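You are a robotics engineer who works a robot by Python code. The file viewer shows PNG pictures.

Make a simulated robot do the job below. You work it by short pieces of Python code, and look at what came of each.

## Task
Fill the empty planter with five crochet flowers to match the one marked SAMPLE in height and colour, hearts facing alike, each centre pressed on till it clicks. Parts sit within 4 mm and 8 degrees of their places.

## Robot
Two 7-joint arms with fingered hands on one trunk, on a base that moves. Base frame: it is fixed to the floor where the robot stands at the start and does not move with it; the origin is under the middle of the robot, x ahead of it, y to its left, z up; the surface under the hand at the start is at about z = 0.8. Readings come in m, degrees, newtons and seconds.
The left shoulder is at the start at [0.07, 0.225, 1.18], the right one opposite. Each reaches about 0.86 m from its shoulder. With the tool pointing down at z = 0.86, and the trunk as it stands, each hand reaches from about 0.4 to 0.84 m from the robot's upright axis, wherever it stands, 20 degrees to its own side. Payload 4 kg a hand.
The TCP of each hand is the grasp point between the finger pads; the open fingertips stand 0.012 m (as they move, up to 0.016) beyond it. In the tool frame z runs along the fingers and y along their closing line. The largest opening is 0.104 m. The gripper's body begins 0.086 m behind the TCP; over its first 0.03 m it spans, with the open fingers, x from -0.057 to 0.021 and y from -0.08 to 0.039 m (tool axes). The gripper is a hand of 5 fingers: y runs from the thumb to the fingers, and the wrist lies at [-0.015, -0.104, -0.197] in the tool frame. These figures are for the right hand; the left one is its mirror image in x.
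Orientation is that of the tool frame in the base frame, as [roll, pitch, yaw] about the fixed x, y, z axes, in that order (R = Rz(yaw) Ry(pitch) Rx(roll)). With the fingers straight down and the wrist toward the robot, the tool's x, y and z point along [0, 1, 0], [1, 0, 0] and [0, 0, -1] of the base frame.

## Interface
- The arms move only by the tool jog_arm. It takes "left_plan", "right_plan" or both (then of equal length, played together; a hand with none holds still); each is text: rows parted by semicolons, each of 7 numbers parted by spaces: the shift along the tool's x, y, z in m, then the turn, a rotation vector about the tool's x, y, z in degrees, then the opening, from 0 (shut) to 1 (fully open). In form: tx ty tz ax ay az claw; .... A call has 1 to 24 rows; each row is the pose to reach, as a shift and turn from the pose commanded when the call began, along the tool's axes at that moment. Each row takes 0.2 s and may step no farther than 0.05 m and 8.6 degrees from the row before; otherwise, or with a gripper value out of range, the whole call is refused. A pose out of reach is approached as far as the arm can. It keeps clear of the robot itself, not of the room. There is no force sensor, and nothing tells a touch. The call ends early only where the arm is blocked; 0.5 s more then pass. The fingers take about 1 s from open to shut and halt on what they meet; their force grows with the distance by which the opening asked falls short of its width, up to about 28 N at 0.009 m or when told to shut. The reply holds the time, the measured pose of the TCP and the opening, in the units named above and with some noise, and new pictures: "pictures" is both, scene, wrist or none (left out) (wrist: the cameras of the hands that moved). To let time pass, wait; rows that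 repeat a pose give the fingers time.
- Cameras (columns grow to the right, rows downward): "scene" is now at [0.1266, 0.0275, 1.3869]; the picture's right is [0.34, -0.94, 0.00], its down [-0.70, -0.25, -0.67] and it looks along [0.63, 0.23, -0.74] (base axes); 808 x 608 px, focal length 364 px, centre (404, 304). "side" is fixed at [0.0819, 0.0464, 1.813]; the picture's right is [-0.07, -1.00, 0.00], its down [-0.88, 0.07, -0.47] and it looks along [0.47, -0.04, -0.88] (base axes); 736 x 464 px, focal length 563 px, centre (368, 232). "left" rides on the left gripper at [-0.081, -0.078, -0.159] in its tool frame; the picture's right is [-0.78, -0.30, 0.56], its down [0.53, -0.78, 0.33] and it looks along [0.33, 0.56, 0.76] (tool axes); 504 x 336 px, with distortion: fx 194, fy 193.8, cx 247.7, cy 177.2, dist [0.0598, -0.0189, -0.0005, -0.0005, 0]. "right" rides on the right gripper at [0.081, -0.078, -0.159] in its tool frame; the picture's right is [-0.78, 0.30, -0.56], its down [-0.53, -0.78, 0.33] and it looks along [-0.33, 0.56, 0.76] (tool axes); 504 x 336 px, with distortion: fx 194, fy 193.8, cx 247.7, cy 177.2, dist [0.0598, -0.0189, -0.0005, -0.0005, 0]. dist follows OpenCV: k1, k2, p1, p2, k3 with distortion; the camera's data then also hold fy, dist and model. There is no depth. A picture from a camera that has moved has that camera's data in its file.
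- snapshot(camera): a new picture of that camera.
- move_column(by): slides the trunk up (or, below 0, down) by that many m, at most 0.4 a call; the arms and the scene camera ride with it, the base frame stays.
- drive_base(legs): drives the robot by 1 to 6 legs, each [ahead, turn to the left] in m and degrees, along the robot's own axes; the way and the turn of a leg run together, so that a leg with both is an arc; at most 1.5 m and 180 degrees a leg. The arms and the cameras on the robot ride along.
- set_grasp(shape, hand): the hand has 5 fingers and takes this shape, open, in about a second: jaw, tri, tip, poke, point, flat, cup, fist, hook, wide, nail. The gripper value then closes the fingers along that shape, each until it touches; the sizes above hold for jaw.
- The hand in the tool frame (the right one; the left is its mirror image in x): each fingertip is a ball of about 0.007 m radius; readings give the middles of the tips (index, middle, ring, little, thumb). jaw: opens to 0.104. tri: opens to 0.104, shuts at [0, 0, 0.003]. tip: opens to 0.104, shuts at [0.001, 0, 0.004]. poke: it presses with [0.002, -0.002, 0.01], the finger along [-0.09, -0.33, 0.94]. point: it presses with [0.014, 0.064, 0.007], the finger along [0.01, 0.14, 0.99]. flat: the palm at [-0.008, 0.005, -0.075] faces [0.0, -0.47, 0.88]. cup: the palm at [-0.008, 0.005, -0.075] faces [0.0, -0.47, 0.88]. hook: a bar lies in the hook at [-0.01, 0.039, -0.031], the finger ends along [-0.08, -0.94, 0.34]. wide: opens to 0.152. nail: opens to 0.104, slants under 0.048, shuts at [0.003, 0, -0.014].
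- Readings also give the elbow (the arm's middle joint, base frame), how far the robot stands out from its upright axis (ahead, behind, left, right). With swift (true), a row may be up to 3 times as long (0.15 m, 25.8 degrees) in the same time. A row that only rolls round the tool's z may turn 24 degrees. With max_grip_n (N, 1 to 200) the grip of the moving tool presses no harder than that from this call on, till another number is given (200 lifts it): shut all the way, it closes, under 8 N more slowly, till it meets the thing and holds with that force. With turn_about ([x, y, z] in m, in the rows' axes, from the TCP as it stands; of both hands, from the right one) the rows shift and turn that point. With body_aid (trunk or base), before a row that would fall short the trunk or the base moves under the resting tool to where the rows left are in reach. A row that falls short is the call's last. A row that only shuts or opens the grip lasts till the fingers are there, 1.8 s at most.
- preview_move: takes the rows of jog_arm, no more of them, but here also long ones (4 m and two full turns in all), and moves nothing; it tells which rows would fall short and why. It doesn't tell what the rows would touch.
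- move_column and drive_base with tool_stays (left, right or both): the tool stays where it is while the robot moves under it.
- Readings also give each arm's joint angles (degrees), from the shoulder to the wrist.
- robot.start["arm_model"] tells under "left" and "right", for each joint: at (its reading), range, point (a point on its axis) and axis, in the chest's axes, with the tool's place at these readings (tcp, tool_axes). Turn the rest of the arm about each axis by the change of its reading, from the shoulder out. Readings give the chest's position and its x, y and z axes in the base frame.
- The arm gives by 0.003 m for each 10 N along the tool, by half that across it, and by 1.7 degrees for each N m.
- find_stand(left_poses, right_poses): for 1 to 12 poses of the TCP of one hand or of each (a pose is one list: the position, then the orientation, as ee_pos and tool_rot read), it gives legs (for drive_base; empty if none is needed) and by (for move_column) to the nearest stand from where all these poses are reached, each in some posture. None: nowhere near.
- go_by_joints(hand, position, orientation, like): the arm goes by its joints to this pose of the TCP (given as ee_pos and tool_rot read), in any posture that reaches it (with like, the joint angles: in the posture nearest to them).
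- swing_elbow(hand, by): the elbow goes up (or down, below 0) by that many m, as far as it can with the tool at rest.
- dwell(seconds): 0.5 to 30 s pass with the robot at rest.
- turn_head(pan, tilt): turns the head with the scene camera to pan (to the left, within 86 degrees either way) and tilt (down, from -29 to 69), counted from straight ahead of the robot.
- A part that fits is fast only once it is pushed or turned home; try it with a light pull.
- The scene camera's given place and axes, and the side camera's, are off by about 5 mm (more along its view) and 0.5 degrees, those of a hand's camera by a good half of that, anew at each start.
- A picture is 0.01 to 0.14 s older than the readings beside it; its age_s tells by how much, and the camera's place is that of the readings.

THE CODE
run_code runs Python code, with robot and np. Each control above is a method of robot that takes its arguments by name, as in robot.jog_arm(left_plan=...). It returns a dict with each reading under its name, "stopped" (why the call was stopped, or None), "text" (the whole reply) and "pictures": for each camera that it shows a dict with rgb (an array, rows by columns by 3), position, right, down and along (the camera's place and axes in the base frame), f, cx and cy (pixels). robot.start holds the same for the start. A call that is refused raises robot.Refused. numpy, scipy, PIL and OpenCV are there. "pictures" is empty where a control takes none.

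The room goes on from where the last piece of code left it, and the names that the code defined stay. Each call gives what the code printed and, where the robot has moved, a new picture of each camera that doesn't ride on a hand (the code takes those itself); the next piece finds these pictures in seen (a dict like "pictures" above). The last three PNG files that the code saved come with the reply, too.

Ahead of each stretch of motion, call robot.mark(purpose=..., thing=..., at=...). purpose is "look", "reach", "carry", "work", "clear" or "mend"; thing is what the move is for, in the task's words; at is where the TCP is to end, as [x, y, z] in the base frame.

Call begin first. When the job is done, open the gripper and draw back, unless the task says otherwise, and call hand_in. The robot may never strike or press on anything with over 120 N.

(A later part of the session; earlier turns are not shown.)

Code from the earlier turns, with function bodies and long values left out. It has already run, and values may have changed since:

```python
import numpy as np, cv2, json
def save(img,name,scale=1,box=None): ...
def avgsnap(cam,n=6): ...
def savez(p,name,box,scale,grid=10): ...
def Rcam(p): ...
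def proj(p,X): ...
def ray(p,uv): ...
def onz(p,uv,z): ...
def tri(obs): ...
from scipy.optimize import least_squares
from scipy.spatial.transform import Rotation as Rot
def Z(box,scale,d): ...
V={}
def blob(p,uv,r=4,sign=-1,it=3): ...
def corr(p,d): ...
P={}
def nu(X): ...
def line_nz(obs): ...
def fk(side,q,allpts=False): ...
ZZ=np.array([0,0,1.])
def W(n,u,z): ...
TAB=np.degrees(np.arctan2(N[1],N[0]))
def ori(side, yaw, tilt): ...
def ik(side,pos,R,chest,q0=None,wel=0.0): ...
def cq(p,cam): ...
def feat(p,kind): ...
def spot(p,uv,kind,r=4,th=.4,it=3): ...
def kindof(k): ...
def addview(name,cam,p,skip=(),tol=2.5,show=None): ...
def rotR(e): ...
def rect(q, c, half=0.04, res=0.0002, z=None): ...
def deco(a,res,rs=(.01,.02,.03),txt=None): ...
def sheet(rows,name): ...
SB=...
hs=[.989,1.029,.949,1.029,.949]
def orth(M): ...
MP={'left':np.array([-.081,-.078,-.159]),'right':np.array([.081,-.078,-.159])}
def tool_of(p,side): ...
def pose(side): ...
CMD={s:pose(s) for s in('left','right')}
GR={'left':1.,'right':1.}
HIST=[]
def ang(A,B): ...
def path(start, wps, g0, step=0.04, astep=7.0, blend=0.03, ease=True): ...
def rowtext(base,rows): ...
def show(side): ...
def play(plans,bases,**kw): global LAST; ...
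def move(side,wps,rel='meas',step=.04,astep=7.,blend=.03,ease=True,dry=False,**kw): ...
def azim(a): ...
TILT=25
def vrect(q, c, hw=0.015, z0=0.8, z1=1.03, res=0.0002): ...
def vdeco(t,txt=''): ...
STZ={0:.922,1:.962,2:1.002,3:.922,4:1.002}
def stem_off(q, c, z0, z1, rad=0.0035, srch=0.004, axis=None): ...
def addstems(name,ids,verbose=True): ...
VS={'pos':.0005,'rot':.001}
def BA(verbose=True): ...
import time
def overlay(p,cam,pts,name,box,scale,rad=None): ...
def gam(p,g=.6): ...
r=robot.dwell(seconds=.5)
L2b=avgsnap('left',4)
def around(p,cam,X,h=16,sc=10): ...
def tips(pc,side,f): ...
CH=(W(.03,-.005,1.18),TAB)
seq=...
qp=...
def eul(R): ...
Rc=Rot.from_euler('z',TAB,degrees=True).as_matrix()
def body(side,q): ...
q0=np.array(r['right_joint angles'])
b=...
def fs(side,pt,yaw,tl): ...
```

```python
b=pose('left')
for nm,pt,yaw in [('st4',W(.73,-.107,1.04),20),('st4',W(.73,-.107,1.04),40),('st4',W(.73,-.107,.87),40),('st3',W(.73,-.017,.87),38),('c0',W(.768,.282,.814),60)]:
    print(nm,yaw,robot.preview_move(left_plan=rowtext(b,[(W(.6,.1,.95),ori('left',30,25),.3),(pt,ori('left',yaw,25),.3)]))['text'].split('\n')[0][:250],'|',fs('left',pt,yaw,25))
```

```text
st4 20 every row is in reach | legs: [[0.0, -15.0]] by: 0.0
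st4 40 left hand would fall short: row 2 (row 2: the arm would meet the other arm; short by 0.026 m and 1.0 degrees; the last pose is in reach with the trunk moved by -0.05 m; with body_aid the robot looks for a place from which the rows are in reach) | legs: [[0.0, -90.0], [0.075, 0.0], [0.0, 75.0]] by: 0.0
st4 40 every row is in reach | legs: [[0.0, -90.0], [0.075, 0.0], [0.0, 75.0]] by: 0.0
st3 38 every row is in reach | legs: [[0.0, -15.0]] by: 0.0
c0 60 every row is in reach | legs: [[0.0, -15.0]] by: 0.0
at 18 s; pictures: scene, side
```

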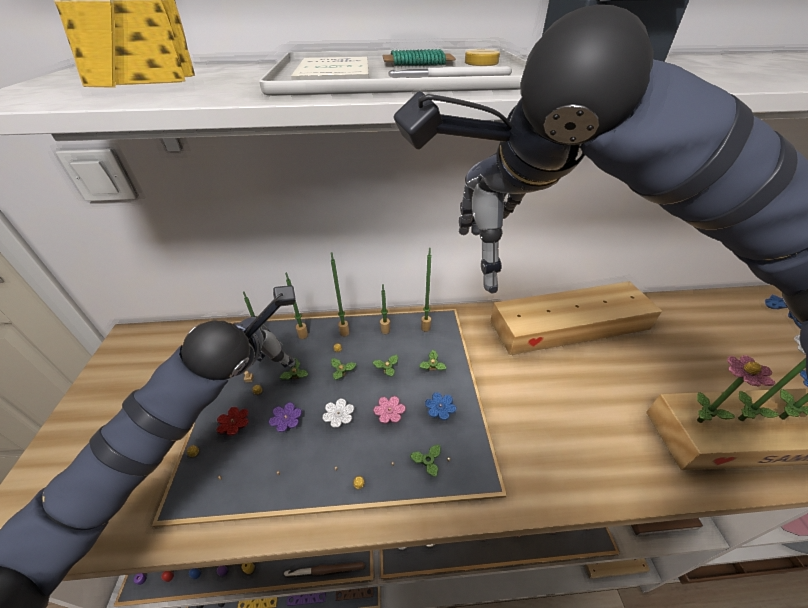

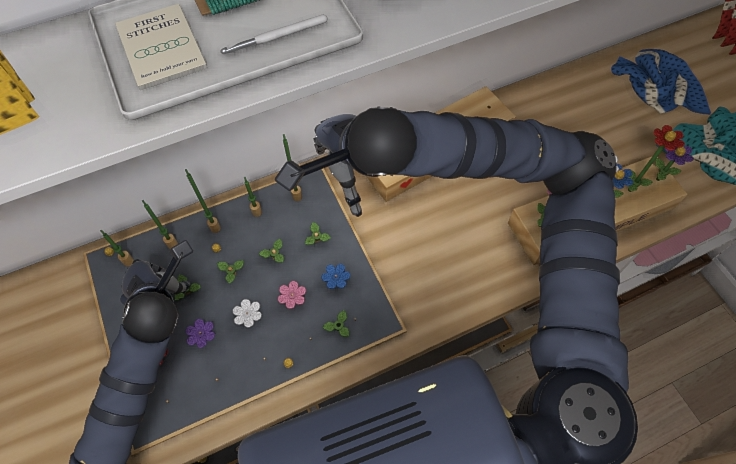

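```python
def clear(side,q):
    b=body(side,q); out=9
    for k,rad in(('tcp',.03),('cam',.035),('wrist',.05),('thumb',.012),('fing',.02)):
        n,u,z=b[k]; d=np.hypot(max(.549-n,0),max(1.268-z,z-1.33,0))-rad; out=min(out,d)
    return out
for mid in(W(.50,-.18,1.04),W(.47,-.2,1.04)):
    qm,e,el,wr=ik('right',mid,ori('right',0,0),CH,q0=q0); print('mid',qm.round(),e,el)
    q1,e,el,wr=ik('right',W(.58,-.24,.98),ori('right',-45,68),CH,q0=[10,25,-15,120,-5,-60,110]); print(q1.round(),e,el)
    for t in np.linspace(0,1,11):
        q=qm+(q1-qm)*t; b=body('right',q); print(round(t,1),round(clear('right',q),3),{k:v.round(2).tolist() for k,v in b.items() if k in('tcp','cam','wrist','elbow')})
print(robot.preview_move(right_plan=rowtext(pose('right'),[(W(.50,-.18,1.04),ori('right',0,0),1)]))['text'])
```

```text
mid [ 102.   55.  -92.  131. -115.   83. -103.] 6.066039720398283e-07 [ 0.2994 -0.49    1.2234]
[ -1.  34.  -4. 129.  13. -50. 100.] 4.06201490910919e-07 [ 0.1169 -0.4123  0.9048]
0.0 0.106 {'tcp': [0.5, -0.18, 1.04], 'cam': [0.42, -0.1, 1.2], 'wrist': [0.4, -0.19, 1.24], 'elbow': [0.3, -0.49, 1.22]}
0.1 0.087 {'tcp': [0.45, -0.08, 1.04], 'cam': [0.43, -0.08, 1.23], 'wrist': [0.4, -0.19, 1.22], 'elbow': [0.31, -0.48, 1.19]}
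0.2 0.059 {'tcp': [0.41, -0.0, 1.07], 'cam': [0.46, -0.1, 1.24], 'wrist': [0.4, -0.18, 1.21], 'elbow': [0.32, -0.47, 1.15]}
0.3 0.046 {'tcp': [0.4, 0.04, 1.14], 'cam': [0.49, -0.12, 1.22], 'wrist': [0.4, -0.18, 1.2], 'elbow': [0.32, -0.47, 1.11]}
0.4 0.081 {'tcp': [0.42, 0.04, 1.2], 'cam': [0.5, -0.13, 1.16], 'wrist': [0.4, -0.18, 1.18], 'elbow': [0.31, -0.46, 1.07]}
0.5 0.047 {'tcp': [0.46, 0.01, 1.24], 'cam': [0.48, -0.13, 1.11], 'wrist': [0.41, -0.19, 1.17], 'elbow': [0.3, -0.45, 1.04]}
0.6 0.016 {'tcp': [0.51, -0.03, 1.24], 'cam': [0.44, -0.12, 1.09], 'wrist': [0.41, -0.2, 1.15], 'elbow': [0.28, -0.44, 1.0]}
0.7 -0.02 {'tcp': [0.56, -0.08, 1.21], 'cam': [0.41, -0.12, 1.09], 'wrist': [0.41, -0.22, 1.12], 'elbow': [0.25, -0.44, 0.97]}
0.8 0.041 {'tcp': [0.59, -0.14, 1.15], 'cam': [0.4, -0.14, 1.12], 'wrist': [0.4, -0.24, 1.1], 'elbow': [0.21, -0.43, 0.94]}
0.9 0.151 {'tcp': [0.6, -0.19, 1.07], 'cam': [0.42, -0.19, 1.14], 'wrist': [0.39, -0.27, 1.07], 'elbow': [0.16, -0.42, 0.92]}
1.0 0.152 {'tcp': [0.58, -0.24, 0.98], 'cam': [0.44, -0.27, 1.11], 'wrist': [0.37, -0.3, 1.04], 'elbow': [0.12, -0.41, 0.9]}
mid [ 102.   61.  -90.  137. -114.   84. -103.] 1.4250330886414749e-06 [ 0.2712 -0.5103  1.2173]
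[ -1.  34.  -4. 129.  13. -50. 100.] 4.06201490910919e-07 [ 0.1169 -0.4123  0.9048]
0.0 0.136 {'tcp': [0.47, -0.2, 1.04], 'cam': [0.39, -0.12, 1.2], 'wrist': [0.37, -0.21, 1.24], 'elbow': [0.27, -0.51, 1.22]}
0.1 0.113 {'tcp': [0.43, -0.1, 1.04], 'cam': [0.41, -0.1, 1.23], 'wrist': [0.37, -0.2, 1.23], 'elbow': [0.29, -0.5, 1.19]}
0.2 0.081 {'tcp': [0.39, -0.02, 1.07], 'cam': [0.44, -0.11, 1.24], 'wrist': [0.38, -0.2, 1.21], 'elbow': [0.3, -0.49, 1.16]}
0.3 0.06 {'tcp': [0.38, 0.02, 1.14], 'cam': [0.47, -0.13, 1.22], 'wrist': [0.38, -0.19, 1.2], 'elbow': [0.3, -0.48, 1.12]}
0.4 0.084 {'tcp': [0.4, 0.03, 1.2], 'cam': [0.48, -0.15, 1.17], 'wrist': [0.39, -0.19, 1.19], 'elbow': [0.3, -0.47, 1.08]}
0.5 0.065 {'tcp': [0.44, 0.01, 1.24], 'cam': [0.46, -0.14, 1.12], 'wrist': [0.39, -0.2, 1.17], 'elbow': [0.29, -0.46, 1.04]}
0.6 0.027 {'tcp': [0.5, -0.03, 1.24], 'cam': [0.43, -0.13, 1.09], 'wrist': [0.4, -0.21, 1.15], 'elbow': [0.27, -0.45, 1.01]}
0.7 -0.01 {'tcp': [0.55, -0.09, 1.21], 'cam': [0.4, -0.12, 1.1], 'wrist': [0.4, -0.23, 1.13], 'elbow': [0.24, -0.44, 0.97]}
0.8 0.034 {'tcp': [0.59, -0.14, 1.15], 'cam': [0.39, -0.14, 1.12], 'wrist': [0.4, -0.25, 1.1], 'elbow': [0.21, -0.43, 0.94]}
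0.9 0.149 {'tcp': [0.6, -0.19, 1.07], 'cam': [0.41, -0.19, 1.14], 'wrist': [0.39, -0.27, 1.07], 'elbow': [0.16, -0.42, 0.92]}
1.0 0.152 {'tcp': [0.58, -0.24, 0.98], 'cam': [0.44, -0.27, 1.11], 'wrist': [0.37, -0.3, 1.04], 'elbow': [0.12, -0.41, 0.9]}
every row is in reach
right fingertips at the last pose, as now bent (base frame): [[0.583, 0.034, 1.038], [0.59, 0.019, 1.037], [0.596, 0.003, 1.041], [0.6, -0.012, 1.06], [0.476, -0.012, 1.039]]
at 18 s; pictures: scene, side
```

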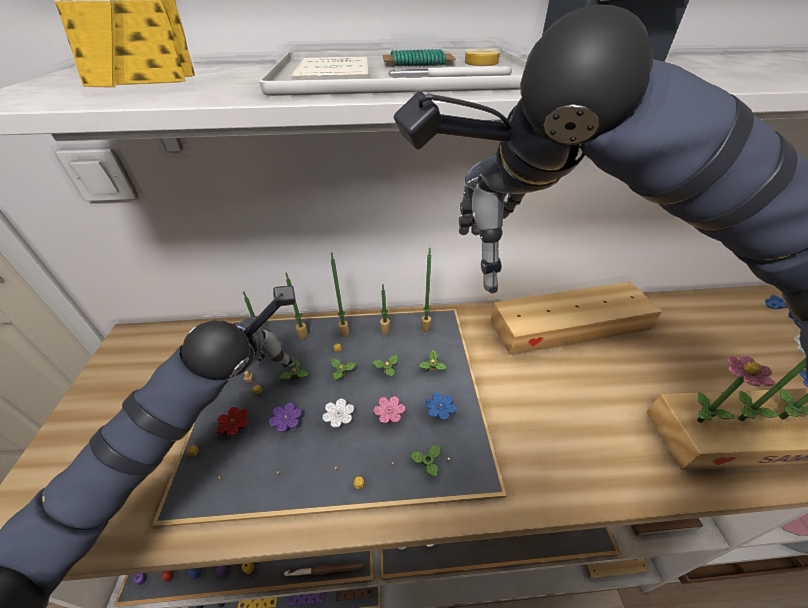

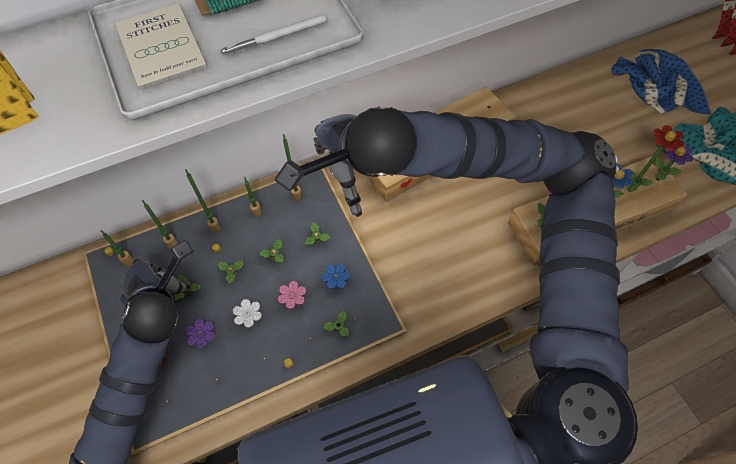

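```python
def ik_sw(side,pos,R,chest,sw,q0):
    # sw: elbow swivel from straight down, outward positive
    cp,hd=chest; Rc=Rot.from_euler('z',hd,degrees=True).as_matrix(); p=Rc.T@(pos-cp); Rr=Rc.T@R; sx=1 if side=='right' else -1
    def f(q):
        a,B,pts,_=fk(side,q,True); ax=pts[5]-pts[1]; ax/=np.linalg.norm(ax); d=-ZZ+ax*ax[2]; d/=np.linalg.norm(d); o=np.cross(ax,ZZ)*sx; o/=np.linalg.norm(o); e=pts[3]-pts[1]
        return np.r_[(a-p)*1000,np.degrees(Rot.from_matrix(B.T@Rr).as_rotvec())*3,np.degrees(np.arctan2(e@o,e@d))-sw]
    s=least_squares(f,q0); return s.x,np.abs(s.fun).max()
for nm,pt,yaw in seq+[('h4b',W(.738,-.569,.92),-98)]:
    q=ik('right',pt,ori('right',yaw,68),CH,q0=[40,20,-20,60,0,-40,100])[0]; out=[]
    for sw in(0,30,60,90,110):
        q,e=ik_sw('right',pt,ori('right',yaw,68),CH,sw,q); b=body('right',q); out.append('%d:%s z%.2f'%(sw,q.round().astype(int).tolist(),b['elbow'][2]))
    print(nm,' '.join(out))
```

```text
wait 0:[5, 1, 10, 126, 17, -60, 63] z0.85 30:[4, 27, -6, 126, 12, -53, 95] z0.89 60:[13, 52, -27, 126, 2, -50, 130] z0.98 90:[55, 68, -79, 126, -9, -51, 165] z1.10 110:[97, 64, -128, 126, -14, -55, 188] z1.19
st1 0:[37, -28, -32, 52, -61, -52, 142] z0.96 30:[46, -19, -56, 52, -40, -62, 152] z0.98 60:[58, -14, -79, 52, -18, -69, 165] z1.02 90:[72, -14, -103, 52, 3, -70, 179] z1.08 110:[80, -17, -119, 52, 18, -69, 189] z1.12
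h0 0:[17, 0, 0, 103, -34, -55, 107] z0.87 30:[22, 22, -21, 103, -28, -68, 131] z0.90 60:[37, 41, -49, 103, -17, -77, 154] z0.98 90:[67, 49, -90, 103, -3, -81, 178] z1.09 110:[88, 45, -119, 103, 6, -81, 194] z1.16
st2 0:[31, -20, -30, 73, -53, -57, 129] z0.93 30:[42, -7, -52, 73, -36, -70, 143] z0.95 60:[58, 0, -76, 73, -16, -78, 160] z1.01 90:[75, 1, -101, 73, 4, -80, 179] z1.09 110:[86, -3, -117, 73, 18, -78, 191] z1.15
h1 0:[21, 3, 9, 101, -24, -53, 97] z0.88 30:[22, 26, -12, 101, -19, -62, 123] z0.91 60:[33, 46, -39, 101, -11, -69, 148] z0.99 90:[65, 57, -84, 101, -2, -71, 173] z1.10 110:[91, 54, -119, 101, 5, -71, 190] z1.18
st0 0:[44, -30, -27, 36, -50, -24, 129] z0.99 30:[51, -24, -53, 36, -35, -30, 145] z1.00 60:[59, -20, -79, 36, -19, -35, 160] z1.03 90:[69, -20, -104, 36, -4, -37, 176] z1.07 110:[75, -22, -121, 36, 7, -37, 187] z1.09
h2 0:[21, 6, 16, 90, -20, -42, 96] z0.88 30:[19, 27, -6, 90, -20, -50, 125] z0.91 60:[28, 46, -33, 90, -15, -56, 151] z0.98 90:[55, 58, -77, 90, -7, -60, 176] z1.07 110:[81, 57, -113, 90, -2, -62, 192] z1.14
st4 0:[24, -9, -19, 91, -46, -58, 119] z0.89 30:[34, 9, -41, 91, -33, -72, 137] z0.92 60:[51, 22, -67, 91, -17, -82, 158] z0.99 90:[74, 24, -98, 91, 1, -85, 179] z1.09 110:[88, 20, -118, 91, 13, -83, 194] z1.16
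h4 0:[31, 17, 26, 70, 0, -32, 77] z0.92 30:[26, 33, 3, 70, -4, -33, 110] z0.94 60:[30, 49, -25, 70, -6, -35, 142] z1.00 90:[51, 61, -67, 70, -7, -37, 172] z1.08 110:[74, 62, -104, 70, -6, -38, 191] z1.13
h4b 0:[33, 14, 20, 70, -36, -39, 113] z0.92 30:[30, 30, -4, 70, -27, -48, 135] z0.94 60:[37, 46, -33, 70, -16, -55, 155] z1.00 90:[58, 55, -75, 70, -3, -58, 176] z1.08 110:[77, 55, -107, 70, 6, -58, 190] z1.13
at 18 s; pictures: none, as the robot has not moved
```

```python
def hand_pts(side,p,R,g=.35):
    sx=1 if side=='right' else -1; o=.007+.052*g
    L=[((0,-o,.003),.009),((.006,o,.003),.009),((-.03,o,0),.009),((-.045,o,-.02),.009),((0,.045,-.055),.018),((-.04,.04,-.06),.018),((0,-.04,-.05),.016),((-.015,-.01,-.09),.04),((-.015,-.06,-.14),.04),((.085,-.082,-.172),.027),((.04,-.09,-.165),.02)]
    return [(p+R@(np.array(v)*[sx,1,1]),r) for v,r in L]
def segd(p,a,b): t=np.clip((p-a)@(b-a)/((b-a)@(b-a)),0,1); return np.linalg.norm(p-a-t*(b-a))
def room(X,rad,stems=True):
    n,u,z=X; d={'shelf':np.hypot(max(.549-n,0),max(1.268-z,z-1.33,0)),'wall':.805-n,'table':np.hypot(max(.32-n,0),max(z-.83,0))}
    d['sample']=min(segd(X,np.array([b[0],b[1],.86]),np.array([b[0],b[1],h]))-.03 for b,h in zip(map(nu,SB),hs))
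    if stems: d['stems']=min(segd(X,np.array([.73,.2528-.09*i,.8]),np.array([.73,.2528-.09*i,STZ[i]+.017])) for i in range(5))
    k=min(d,key=d.get); return d[k]-rad,k
def armclear(side,q,g=.35,stems=True):
    p,R,pts,_=fk(side,q,True); w=lambda v:nu(Rc@v+CH[0])
    S=[(w(x),r) for x,r in hand_pts(side,p,R,g)]+[(w(pts[3]+(pts[5]-pts[3])*t),.05) for t in np.linspace(0,1,6)]
    return min(room(x,r,stems) for x,r in S)
def jclear(qa,qb): return min(armclear('right',qa+(qb-qa)*t) for t in np.linspace(0,1,15))
for mid,Rm in((W(.50,-.2,.95),ori('right',0,15)),):
  qm0=ik('right',mid,Rm,CH,q0=q0)[0]
  for swm in(50,75,100):
    qm,e=ik_sw('right',mid,Rm,CH,swm,qm0); print('mid',swm,qm.round(),armclear('right',qm))
    for pt,yaw,tl in((W(.58,-.24,.98),-45,68),(W(.55,-.2,.96),-30,68),(W(.55,-.2,.95),-30,50),(W(.56,-.24,.94),-40,60)):
      for sw in(45,65):
        q1,e=ik_sw('right',pt,ori('right',yaw,tl),CH,sw,[10,40,-15,120,5,-50,110]); print('   ',nu(pt),yaw,tl,sw,q1.round(),jclear(qm,q1))
```

```text
mid 50 [  25.   46.  -21.  131. -136.   88. -129.] (np.float64(0.10323542864692394), 'table')
    [ 0.58 -0.24  0.98] -45 68 45 [  0.  40.  -8. 129.  11. -49. 108.] (np.float64(0.05684330254942049), 'shelf')
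    [ 0.58 -0.24  0.98] -45 68 65 [  7.  57. -23. 129.   2. -47. 133.] (np.float64(0.08808404789341966), 'shelf')
    [ 0.55 -0.2   0.96] -30 68 45 [ -5.  39.  -5. 127.  31. -39.  86.] (np.float64(0.0717649219465402), 'shelf')
    [ 0.55 -0.2   0.96] -30 68 65 [  0.  56. -18. 127.  15. -32. 115.] (np.float64(0.0867688585626556), 'table')
    [ 0.55 -0.2   0.95] -30 50 45 [  6.  41. -11. 130.  28. -62.  84.] (np.float64(0.030861459874165158), 'shelf')
    [ 0.55 -0.2   0.95] -30 50 65 [ 15.  57. -27. 130.  25. -54. 104.] (np.float64(0.06782767033715706), 'shelf')
    [ 0.56 -0.24  0.94] -40 60 45 [ -4.  39.  -5. 128.  19. -50.  94.] (np.float64(0.06579750561896165), 'shelf')
    [ 0.56 -0.24  0.94] -40 60 65 [  1.  56. -18. 128.  10. -45. 119.] (np.float64(0.07202885702984065), 'table')
mid 75 [  48.   64.  -51.  131. -129.   71. -113.] (np.float64(0.10323542864692449), 'table')
    [ 0.58 -0.24  0.98] -45 68 45 [  0.  40.  -8. 129.  11. -49. 108.] (np.float64(0.06333728682836673), 'shelf')
    [ 0.58 -0.24  0.98] -45 68 65 [  7.  57. -23. 129.   2. -47. 133.] (np.float64(0.09709743595425191), 'shelf')
    [ 0.55 -0.2   0.96] -30 68 45 [ -5.  39.  -5. 127.  31. -39.  86.] (np.float64(0.08018341480201786), 'shelf')
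    [ 0.55 -0.2   0.96] -30 68 65 [  0.  56. -18. 127.  15. -32. 115.] (np.float64(0.08676885856265583), 'table')
    [ 0.55 -0.2   0.95] -30 50 45 [  6.  41. -11. 130.  28. -62.  84.] (np.float64(0.04273793614425845), 'shelf')
    [ 0.55 -0.2   0.95] -30 50 65 [ 15.  57. -27. 130.  25. -54. 104.] (np.float64(0.0859743863831766), 'shelf')
    [ 0.56 -0.24  0.94] -40 60 45 [ -4.  39.  -5. 128.  19. -50.  94.] (np.float64(0.07202885702969121), 'table')
    [ 0.56 -0.24  0.94] -40 60 65 [  1.  56. -18. 128.  10. -45. 119.] (np.float64(0.07202885702984065), 'table')
mid 100 [ 103.   67. -114.  131. -128.   53.  -96.] (np.float64(0.10323542864692438), 'table')
    [ 0.58 -0.24  0.98] -45 68 45 [  0.  40.  -8. 129.  11. -49. 108.] (np.float64(0.05499076833510644), 'shelf')
    [ 0.58 -0.24  0.98] -45 68 65 [  7.  57. -23. 129.   2. -47. 133.] (np.float64(0.09693651807189875), 'table')
    [ 0.55 -0.2   0.96] -30 68 45 [ -5.  39.  -5. 127.  31. -39.  86.] (np.float64(0.07826338576543244), 'shelf')
    [ 0.55 -0.2   0.96] -30 68 65 [  0.  56. -18. 127.  15. -32. 115.] (np.float64(0.0867688585626556), 'table')
    [ 0.55 -0.2   0.95] -30 50 45 [  6.  41. -11. 130.  28. -62.  84.] (np.float64(0.04812856349189077), 'shelf')
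    [ 0.55 -0.2   0.95] -30 50 65 [ 15.  57. -27. 130.  25. -54. 104.] (np.float64(0.08801866670643078), 'table')
    [ 0.56 -0.24  0.94] -40 60 45 [ -4.  39.  -5. 128.  19. -50.  94.] (np.float64(0.06925320919076994), 'shelf')
    [ 0.56 -0.24  0.94] -40 60 65 [  1.  56. -18. 128.  10. -45. 119.] (np.float64(0.07202885702984109), 'table')
at 18 s; pictures: none, as the robot has not moved
```

```python
from scipy.ndimage import map_coordinates, gaussian_filter, gaussian_filter1d
from scipy.interpolate import PchipInterpolator
def circ(r,z,n=24): t=np.arange(n)*2*np.pi/n; r=r/np.cos(np.pi/n)**.5; return np.c_[r*np.cos(t),r*np.sin(t),np.full(n,z)]
def rz(a): return Rot.from_euler('z',a,degrees=True).as_matrix()
def leaf_model(s):
    rh,hh,r0,r1,w1,w2,w3,w4,z0,sl,th=s/1000; sl*=1000
    t=np.linspace(0,1,13); w=PchipInterpolator([0,.17,.4,.65,.85,1],[.002,w1,w2,w3,w4,.0005])(t); r=r0+(r1-r0)*t; z=z0+sl*(r-.009)
    L=np.r_[np.c_[r,w,z],np.c_[r,-w,z],np.c_[r,w*.8,z-th],np.c_[r,-w*.8,z-th]]
    return [np.r_[circ(rh,0),circ(rh,-hh)]]+[L@rz(120*k).T for k in range(3)]
def petal_model(s):
    r1,a,w,z1,sl,th=s/1000; sl*=1000
    t=np.linspace(-np.pi*.75,np.pi*.75,17); r=r1-a+a*np.cos(t); y=w*np.sin(t); z=z1+sl*(r-r1)
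    L=np.r_[np.c_[r,y,z],np.c_[r,y,z-th],[[0,0,-.002]]]
    return [L@rz(60*k).T for k in range(6)]
def centre_model(s):
    r,h,hd,rt=s/1000
    return [np.concatenate([circ(r,0),circ(r,h-hd)]+[circ(rt+(r-rt)*np.cos(a),h-hd+hd*np.sin(a)) for a in(.4,.8,1.2,1.57)])]
MOD={'leaf':leaf_model,'petal':petal_model,'centre':centre_model}
SH={'leaf':np.array([9.3,8,8,29.5,6.5,8.7,7,3.8,-2,.3,1.5]),'petal':np.array([27.5,9,8.8,2,.3,1.5]),'centre':np.array([8,14,5,2.])}
def chroma(p,col):
    a=p['rgb'].astype(float); R_,G_,B_=a[...,0],a[...,1],a[...,2]
    return {'green':G_-.45*R_-.55*B_,'yellow':.5*R_+.5*G_-B_,'red':R_-.5*G_-.5*B_,'pink':R_-G_,'blue':B_-R_,'purple':.4*R_+.6*B_-G_,'white':(R_+G_+B_)/5}[col]
def hulls(q,pieces,pos,R):
    out=[]
    for X in pieces:
        uv=proj(q,X@R.T+pos); i=cv2.convexHull(uv.astype(np.float32),returnPoints=False).ravel(); h=uv[i]
        e=np.roll(h,-1,0)-h; L=np.linalg.norm(e,axis=1); k=L>1e-6; h,e,L=h[k],e[k],L[k]; n=np.c_[e[:,1],-e[:,0]]/L[:,None]
        if ((h.mean(0)-h)*n).sum()>0: n=-n
        out.append((h,e,n,L))
    return out
def sdist(H,pts): return np.min([(((pts[:,None]-h[None])*n[None]).sum(2)).max(1) for h,e,n,L in H],0)
def edges(q,col,H,rng=2.5,mask=None,ming=2.):
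    C=gaussian_filter(chroma(q,col),.5); pts=[];ns=[]
    for h,e,n,L in H:
        cs=np.r_[0,np.cumsum(L)]; t=np.arange(0,cs[-1],1.); j=np.searchsorted(cs,t,side='right')-1
        pts.append(h[j]+e[j]*((t-cs[j])/L[j])[:,None]); ns.append(n[j])
    pts=np.concatenate(pts); ns=np.concatenate(ns); k=(sdist(H,pts)>-.05)&(sdist(H,pts+ns*2)>1.5); pts,ns=pts[k],ns[k]
    if mask is not None and len(pts): k=~mask(pts); pts,ns=pts[k],ns[k]
    Hh,Ww=C.shape; k=(pts[:,0]>4)&(pts[:,1]>4)&(pts[:,0]<Ww-5)&(pts[:,1]<Hh-5); pts,ns=pts[k],ns[k]
    if not len(pts): return np.zeros((0,2))
    t=np.arange(-rng-1,rng+1.01,.1); S=pts[:,None]+ns[:,None]*t[None,:,None]
    pr=map_coordinates(C,[S[...,1],S[...,0]],order=3,mode='nearest'); g=-gaussian_filter1d(pr,4,axis=1,order=1,mode='nearest')*10
    j=np.argmax(g[:,10:-10],1)+10; gm=g[np.arange(len(g)),j]; k=(j>10)&(j<len(t)-11)&(gm>max(ming,.3*np.median(gm)))
    return (pts+ns*t[j][:,None])[k]
def fitpart(kind,col,qs,pos,R,sig,masks=None,rng=(3,2,1.5),bias=True,verbose=True):
    # sig: prior sigmas [x,y,z (m), rx,ry,rz (deg)] in base axes
    pieces=MOD[kind](SH[kind]); x=np.zeros(6+len(qs)); sig=np.array(sig,float)
    def ps(x): return pos+x[:3]/1000,Rot.from_rotvec(np.radians(x[3:6])).as_matrix()@R
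    sg=np.r_[sig[:3]*1000,sig[3:],[.25 if bias else .01]*len(qs)]
    for rg in rng:
        E=[edges(q,col,hulls(q,pieces,*ps(x)),rg,masks[i] if masks else None) for i,q in enumerate(qs)]
        def f(x): return np.concatenate([x/sg]+[(sdist(hulls(q,pieces,*ps(x)),e)-x[6+i])/.5 for i,(q,e) in enumerate(zip(qs,E)) if len(e)])
        s=least_squares(f,x,loss='cauchy',f_scale=1.2,diff_step=None,jac=lambda x:numjac(f,x),max_nfev=15); x=s.x
    sd=np.sqrt(np.diag(np.linalg.inv(s.jac.T@s.jac)))
    p2,R2=ps(x)
    if verbose: print(kind,'nuz',nu(p2),'head %.1f'%(np.degrees(np.arctan2(R2[1,0],R2[0,0]))-TAB),'axis',nu(R2[:,2]).round(3),'n',[len(e) for e in E],'rms %.2f'%(np.median(np.abs(s.fun[len(x):]))*.5*1.48),'sd',sd[:6].round(2),'bias',x[6:].round(2))
    return p2,R2,E
def numjac(f,x,h=.02):
    f0=f(x); return np.stack([(f(x+h*np.eye(len(x))[i])-f0)/h for i in range(len(x))],1)
def drawfit(q,kind,pos,R,E=None,h=40,sc=6,g=.7,extra=()):
    c=proj(q,pos).round().astype(int); c=np.clip(c,h,[q['rgb'].shape[1]-h,q['rgb'].shape[0]-h]); o=c-h
    a=cv2.resize(gam(q,g)['rgb'][o[1]:o[1]+2*h,o[0]:o[0]+2*h],None,fx=sc,fy=sc,interpolation=cv2.INTER_CUBIC).copy()
    T=lambda u:(((u-o+.5)*sc-.5)*16).astype(np.int32)
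    if kind:
        for hh,e,n,L in hulls(q,MOD[kind](SH[kind]),pos,R): cv2.polylines(a,[T(hh)],True,(255,255,0),1,cv2.LINE_AA,4)
    if E is not None:
        for u in E: cv2.circle(a,tuple(T(u)),16,(255,0,255),-1,cv2.LINE_AA,4)
    for X in extra: cv2.polylines(a,[T(np.atleast_2d(proj(q,X)))],True,(0,255,255),1,cv2.LINE_AA,4)
    return a
def Rh(a): return rz(TAB+a)
PART={}
def fitshape(kind,items,free):
    # items: (name,col,[views]); joint fit of shape and upright poses
    for it in range(3):
        Es=[[edges(V[n]['q'],col,hulls(V[n]['q'],MOD[kind](SH[kind]),*PART[k]),2.5 if it==0 else 1.5) for n in vs] for k,col,vs in items]
        s0=SH[kind].copy(); scl=np.where(np.abs(s0)<.5,.05,1)
        def un(x):
            s=s0.copy(); s[free]+=x[:len(free)]*scl[free]; y=x[len(free)+1:].reshape(-1,3)
            return s,[(PART[k][0]+np.r_[y[i,:2],x[len(free)]]/1000,rz(y[i,2])@PART[k][1]) for i,(k,_,_) in enumerate(items)]
        def f(x):
            s,pp=un(x); pcs=MOD[kind](s); r=[x/2]
            for (k,col,vs),E,pr in zip(items,Es,pp): r+=[sdist(hulls(V[n]['q'],pcs,*pr),e)/.4 for n,e in zip(vs,E) if len(e)]
            return np.concatenate(r)
        x=least_squares(f,np.zeros(len(free)+1+3*len(items)),jac=lambda x:numjac(f,x),loss='cauchy',max_nfev=8).x
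        SH[kind],pp=un(x)
        for (k,_,_),pr in zip(items,pp): PART[k]=pr
    print(kind,SH[kind],np.median(np.abs(f(x)))*.4*1.48)
    for k,_,_ in items: print(k,nu(PART[k][0]),round(np.degrees(np.arctan2(PART[k][1][1,0],PART[k][1][0,0]))-TAB,1))
for k,a in(('lp1',6),('lp2',38),('lp3',78),('lp4',-8)): PART[k]=(np.r_[P[k][:2],.824],Rh(a))
for k,a in(('red',12),('purple',-9),('white',-9),('pink',30),('blue',12)): PART[k]=(np.r_[P[k][:2],.827],Rh(a))
for i in range(5): PART['c%d'%i]=(np.r_[P['c%d'%i][:2],.806],Rh(0))
t=time.time()
fitshape('leaf',[('lp1','green',['L1','R1','S3']),('lp2','green',['L2','L1','R1','S3','L0']),('lp3','green',['L2','L1','R0','S3','L0','R1']),('lp4','green',['R0','S3','L0','R1'])],[0,1,2,3,4,5,6,7,8,9,10])
fitshape('petal',[('red','red',['L1','L0','S3','S0']),('purple','purple',['L2','L1','S3','L0']),('white','white',['L1','R1','S3','L0']),('pink','pink',['R1','S3','L0','R0','S1']),('blue','blue',['R1','S3','L0','R0','S1'])],[0,1,2,4,5])
fitshape('centre',[('c1','yellow',['L2','L1','R1','S3','S1','L0']),('c2','yellow',['L1','S3','L0','S1']),('c3','yellow',['L1','S3','S0','D2']),('c4','yellow',['L0','R1','S3','S1'])],[0,1,2,3])
print(time.time()-t)
sheet([[drawfit(V['L2']['q'],'leaf',*PART['lp2'],h=32,sc=8),drawfit(V['L2']['q'],'leaf',*PART['lp3'],h=32,sc=8),drawfit(V['L2']['q'],'centre',*PART['c1'],h=16,sc=16)],[drawfit(V['L2']['q'],'petal',*PART['purple'],h=32,sc=8),drawfit(V['L0']['q'],'petal',*PART['pink'],h=32,sc=8),drawfit(V['L0']['q'],'centre',*PART['c4'],h=16,sc=16)]],'a.png')
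```

```text
leaf [ 9.4781  4.1971  7.4462 29.9974  7.4462  9.1032  7.3393  4.4104 -3.0845  0.1994 -0.0004] 0.16194282316017491
lp1 [0.6196 0.1626 0.8254] 5.0
lp2 [0.6198 0.0727 0.8254] 39.9
lp3 [ 0.6197 -0.0174  0.8254] 75.0
lp4 [ 0.6194 -0.1077  0.8254] -9.9
petal [27.7383  8.3701  8.8816  2.      0.2177  0.9508] 0.1576989238619942
red [0.5194 0.2524 0.8252] 13.4
purple [0.5195 0.1631 0.8252] -10.1
white [0.5202 0.0722 0.8252] -10.1
pink [ 0.5197 -0.0168  0.8252] 30.6
blue [ 0.5197 -0.1074  0.8252] 10.0
centre [ 7.7226 12.3051  7.306   2.3176] 0.15311426793789312
c1 [0.6833 0.0845 0.8089] -0.1
c2 [0.5901 0.2304 0.8089] 0.3
c3 [0.4762 0.3096 0.8089] 0.2
c4 [0.4045 0.0363 0.8089] 0.0
44.336387395858765
at 18 s; pictures: a.png
```

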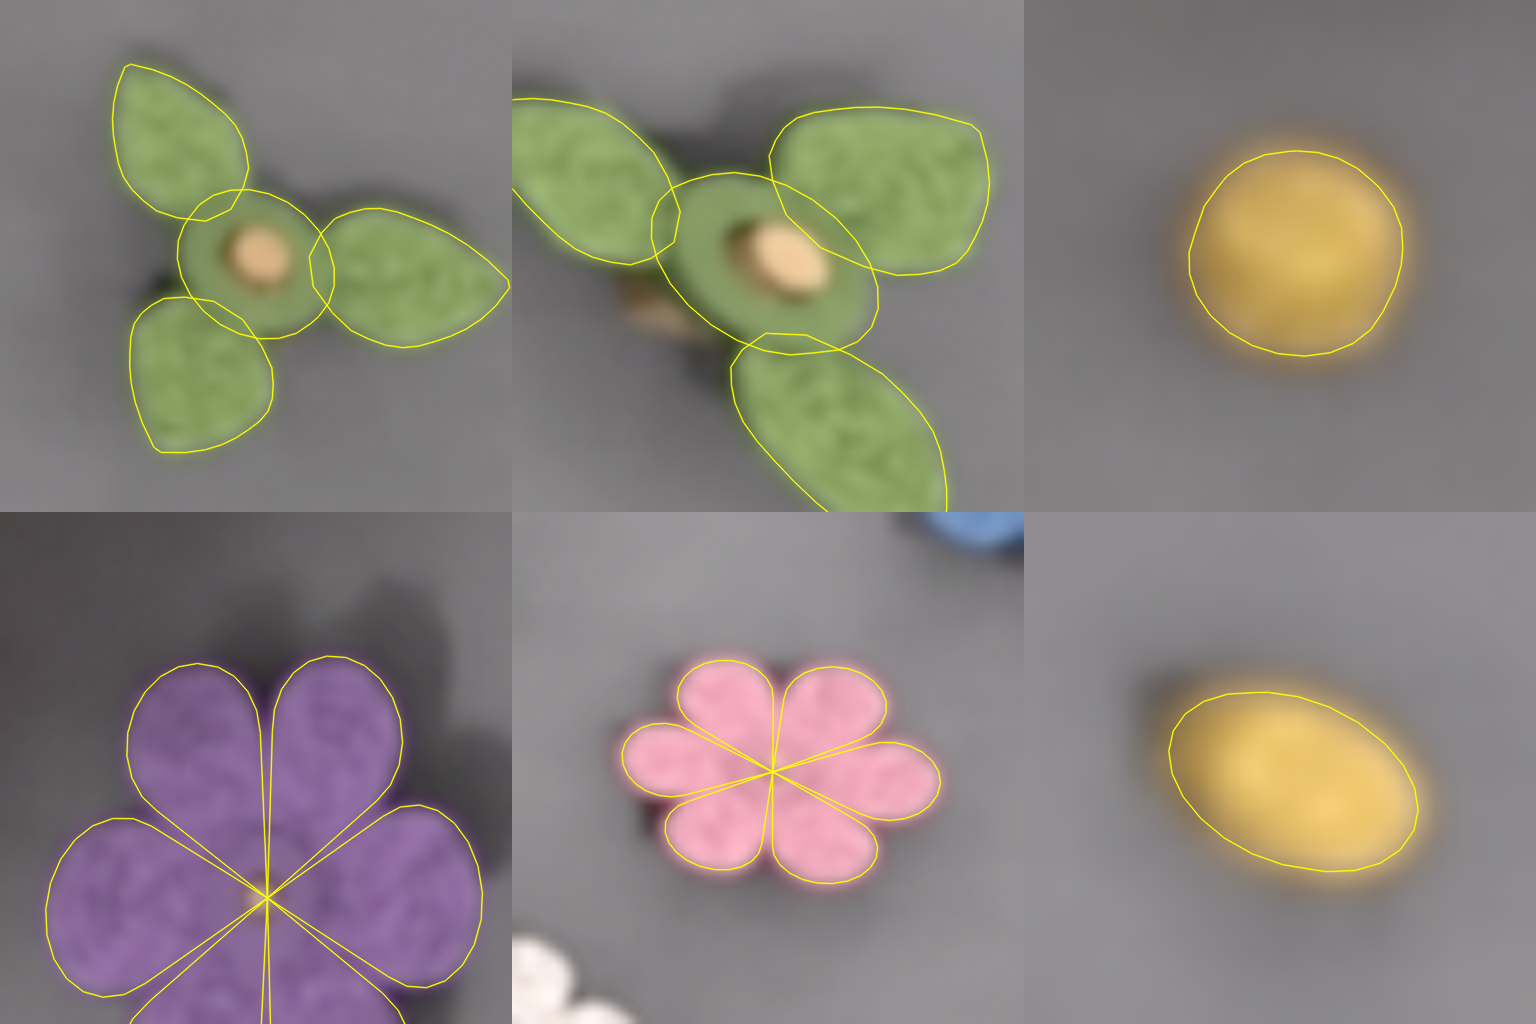

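```python
BALL={'left':np.array([-.001,0,.0025])}
def tcp_for(side,ball,R): return ball-R@BALL[side]
RL=ori('left',35,TILT); ball=PART['lp1'][0]+azim(125)*.0095; ball[2]=.823; G=tcp_for('left',ball,RL)
bl,br=pose('left'),pose('right')
robot.mark(purpose='reach',thing='leaf ring for the medium stem',at=G.tolist())
rl=path(bl,[(G+[0,0,.02],RL,.32),(G,RL,.32)],GR['left'],step=.015)
rr=path(br,[(W(.50,-.2,.95),ori('right',0,15),.35)],GR['right'])
r=play({'left':rl,'right':rr},{'left':bl,'right':br})
qm=np.array(r['right_joint angles']); WAIT=(W(.58,-.24,.98),ori('right',-45,68))
q1,e=ik_sw('right',*WAIT,CH,65,[10,40,-15,120,5,-50,110]); print(q1.round(),jclear(qm,q1))
R2=avgsnap('right',3); L3=avgsnap('left',4); print(r['left_fingertips'])
tp,tR=tool_of(L3,'left'); ft=np.array(r['left_fingertips'])
_=overlay(gam(L3),'left',[tp+tR@ft[0],tp+tR@ft[4],P['lp1']],'a.png',(210,160,310,260),10,[.007,.007,.0035])
```

```text
left nuz [0.615  0.1724 0.8265] yaw 35.1  err vs cmd mm [2.  0.4 1.7] deg 0.19 gap 0.0339 q [25.1, 31.1, -36.6, 105.8, 9.2, -75.1, 84.4] elbow [0.2359 0.3798 0.9308] t 20.2 rows 7
right nuz [ 0.4987 -0.1986  0.949 ] yaw -0.0  err vs cmd mm [-1.3  1.4 -1. ] deg 0.16 gap 0.0338 q [59.3, 66.9, -65.7, 131.2, -129.8, 65.7, -108.4] elbow [ 0.2295 -0.5281  1.1175] t 20.2 rows 7
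[  7.  57. -23. 129.   2. -47. 133.] (np.float64(0.09610598128298077), 'table')
[[0.0004, 0.0242, 0.004], [0.0085, -0.0036, -0.0465], [0.0249, -0.0073, -0.0547], [0.0368, -0.0081, -0.0619], [-0.0012, -0.0248, 0.0027]]
at 20 s; pictures: scene, side, a.png
```

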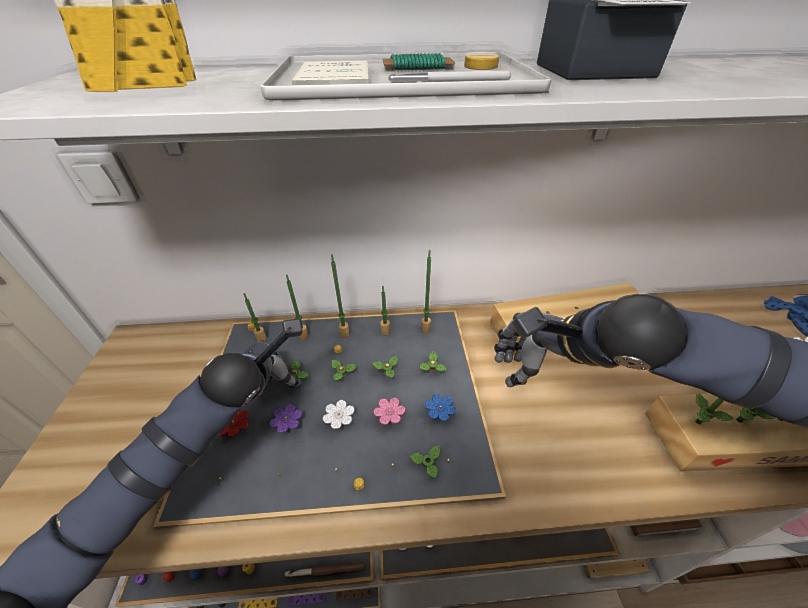

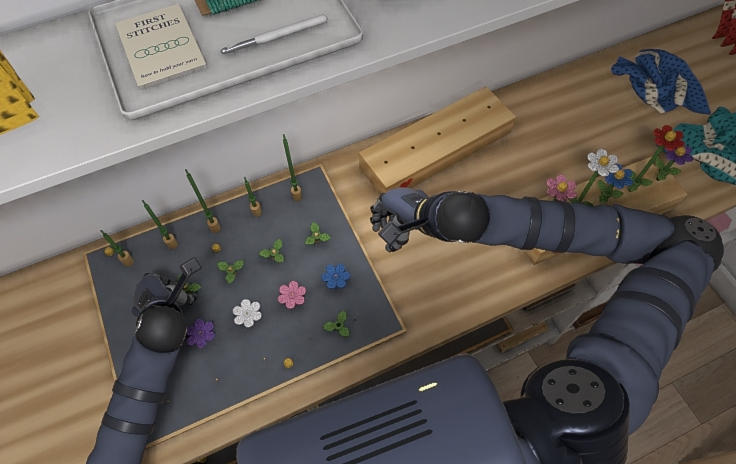

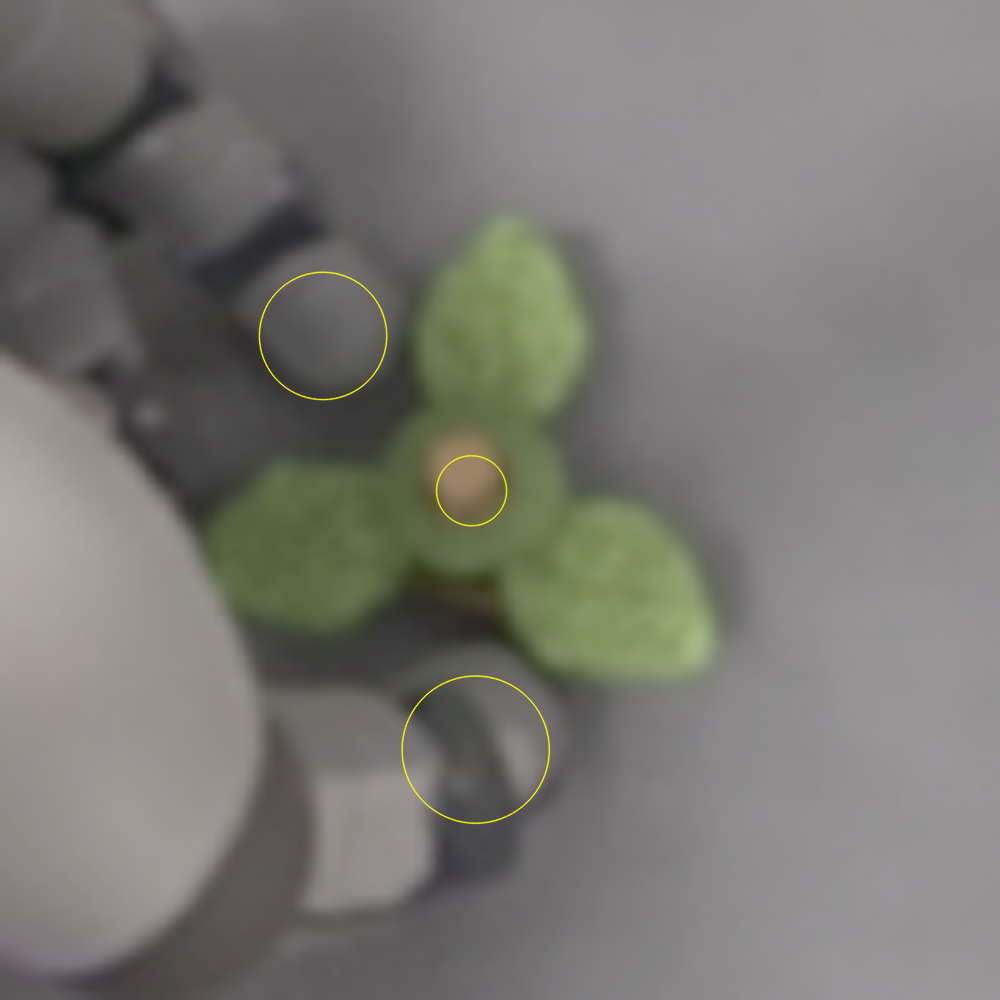

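```python
addview('L3','left',L3,skip=['c0','c2'],tol=3.5); addstems('L3',[0,1,2,3])
addview('L2b','left',L2b,skip=['lp1','c0','c2'],tol=3.5); addstems('L2b',[0,1,2,3])
addview('R2','right',R2,tol=3.5); addstems('R2',[1,2,3,4])
VS.update(pos=.0015,rot=.003); BA()
print(r['left_ee_pos'],tool_of(L3,'left')[0],CMD['left'][0],nu(np.array(r['chest position'])))
for h in HIST:
    if h[0]=='left': print(nu(h[1]),nu(np.array(h[3])))
savez(L3,'a.png',(0,0,504,336),3,20); savez(R2,'b.png',(0,0,504,336),3,20)
```

```text
L3 {'c1': [0.0, -2.3], 'lp1': [-0.8, -2.1], 'lp2': [-0.7, -2.2]}
L3 [(0, np.float64(-0.05), np.float64(7.4)), (0, np.float64(-0.06), np.float64(7.4)), (1, np.float64(-0.67), np.float64(7.3)), (2, np.float64(-1.02), np.float64(7.5))]
L2b {'c1': [0.0, 0.1], 'lp2': [-0.1, 0.1], 'lp3': [-0.2, 0.1], 'purple': [-0.4, -0.3], 'red': [-0.2, -0.3]}
L2b [(0, np.float64(0.1), np.float64(7.3)), (0, np.float64(0.12), np.float64(7.3)), (1, np.float64(0.06), np.float64(7.4)), (1, np.float64(0.01), np.float64(7.5)), (2, np.float64(0.03), np.float64(7.5)), (2, np.float64(0.06), np.float64(7.7)), (3, np.float64(0.27), np.float64(7.5))]
R2 {'blue': [-0.7, 0.6], 'c1': [-0.5, 0.5], 'h2': [2.0, -1.3], 'h4': [-1.4, 0.6], 'll': [-0.9, 0.3], 'lp1': [0.3, 1.0], 'lp2': [-0.7, 0.8], 'lp3': [-0.5, 0.4], 'lp4': [-0.7, 0.5], 'sp3': [-0.8, 0.5], 'sp4': [-0.5, 0.1], 'white': [-1.2, 0.2], 'c0': [-1.8, -1.2]}
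R2 [(1, np.float64(-0.98), np.float64(6.9)), (2, np.float64(-0.95), np.float64(7.3)), (3, np.float64(-0.83), np.float64(7.0)), (3, np.float64(-0.73), np.float64(7.2)), (4, np.float64(-0.7), np.float64(6.8)), (4, np.float64(-0.55), np.float64(7.4))]
S0 chi 0.51 [ 0.57 -0.12 -0.04] [-0.01 -0.03  0.06]
S1 chi 0.38 [-0.36  0.28 -0.24] [ 0.04  0.04 -0.03]
D1 chi 0.44 [-0.35 -0.28 -0.3 ] [-0.   -0.01 -0.01]
L0 chi 0.39 [ 0.35  0.27 -1.2 ] [0.05 0.09 0.02]
R0 chi 0.41 [ 0.08 -0.37  0.27] [ 0.05 -0.02 -0.05]
S3 chi 0.34 [0.36 0.18 0.44] [-0.01 -0.    0.03]
L1 chi 0.56 [0.23 0.28 0.45] [0.03 0.13 0.12]
R1 chi 0.33 [-0.66 -0.52 -0.03] [ 0.   -0.05  0.09]
D2 chi 0.47 [0.4  0.33 0.03] [ 0.02 -0.05 -0.  ]
L2 chi 0.19 [-0.17 -0.6  -0.26] [ 0.01 -0.08 -0.03]
L3 chi 0.29 [0.57 1.37 0.6 ] [-0.09 -0.02  0.02]
L2b chi 0.17 [-0.05 -0.39 -0.21] [ 0.01 -0.07 -0.04]
R2 chi 2.26 [ 0.29 -0.7  -0.22] [0.   0.   0.05]
scene [4.536  2.4797 3.343 ] [0.1232 0.0532 0.3361]
side [ 0.3497  0.3328 -6.5026] [ 0.1074 -0.4139 -0.062 ]
left [ 1.7885  1.5685 -4.5691] [0.0024 0.0883 0.1756]
right [-0.5059 -3.8617  0.2021] [ 0.1241 -0.1428  0.192 ]
0 [0.7292 0.2543 0.    ]
1 [0.7294 0.1642 0.    ]
2 [0.7295 0.0741 0.    ]
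3 [ 0.7296 -0.016   0.    ]
4 [ 0.7297 -0.106   0.    ]
[0.5148, 0.3769, 0.8258] [0.5148 0.3781 0.8265] [0.5131 0.377  0.8248] [ 0.0295 -0.0048  1.1841]
[0.6121 0.1691 0.8829] [0.6138 0.1699 0.8838]
[0.615  0.1724 0.8265] [0.6146 0.1713 0.8258]
at 20 s; pictures: a.png, b.png
```

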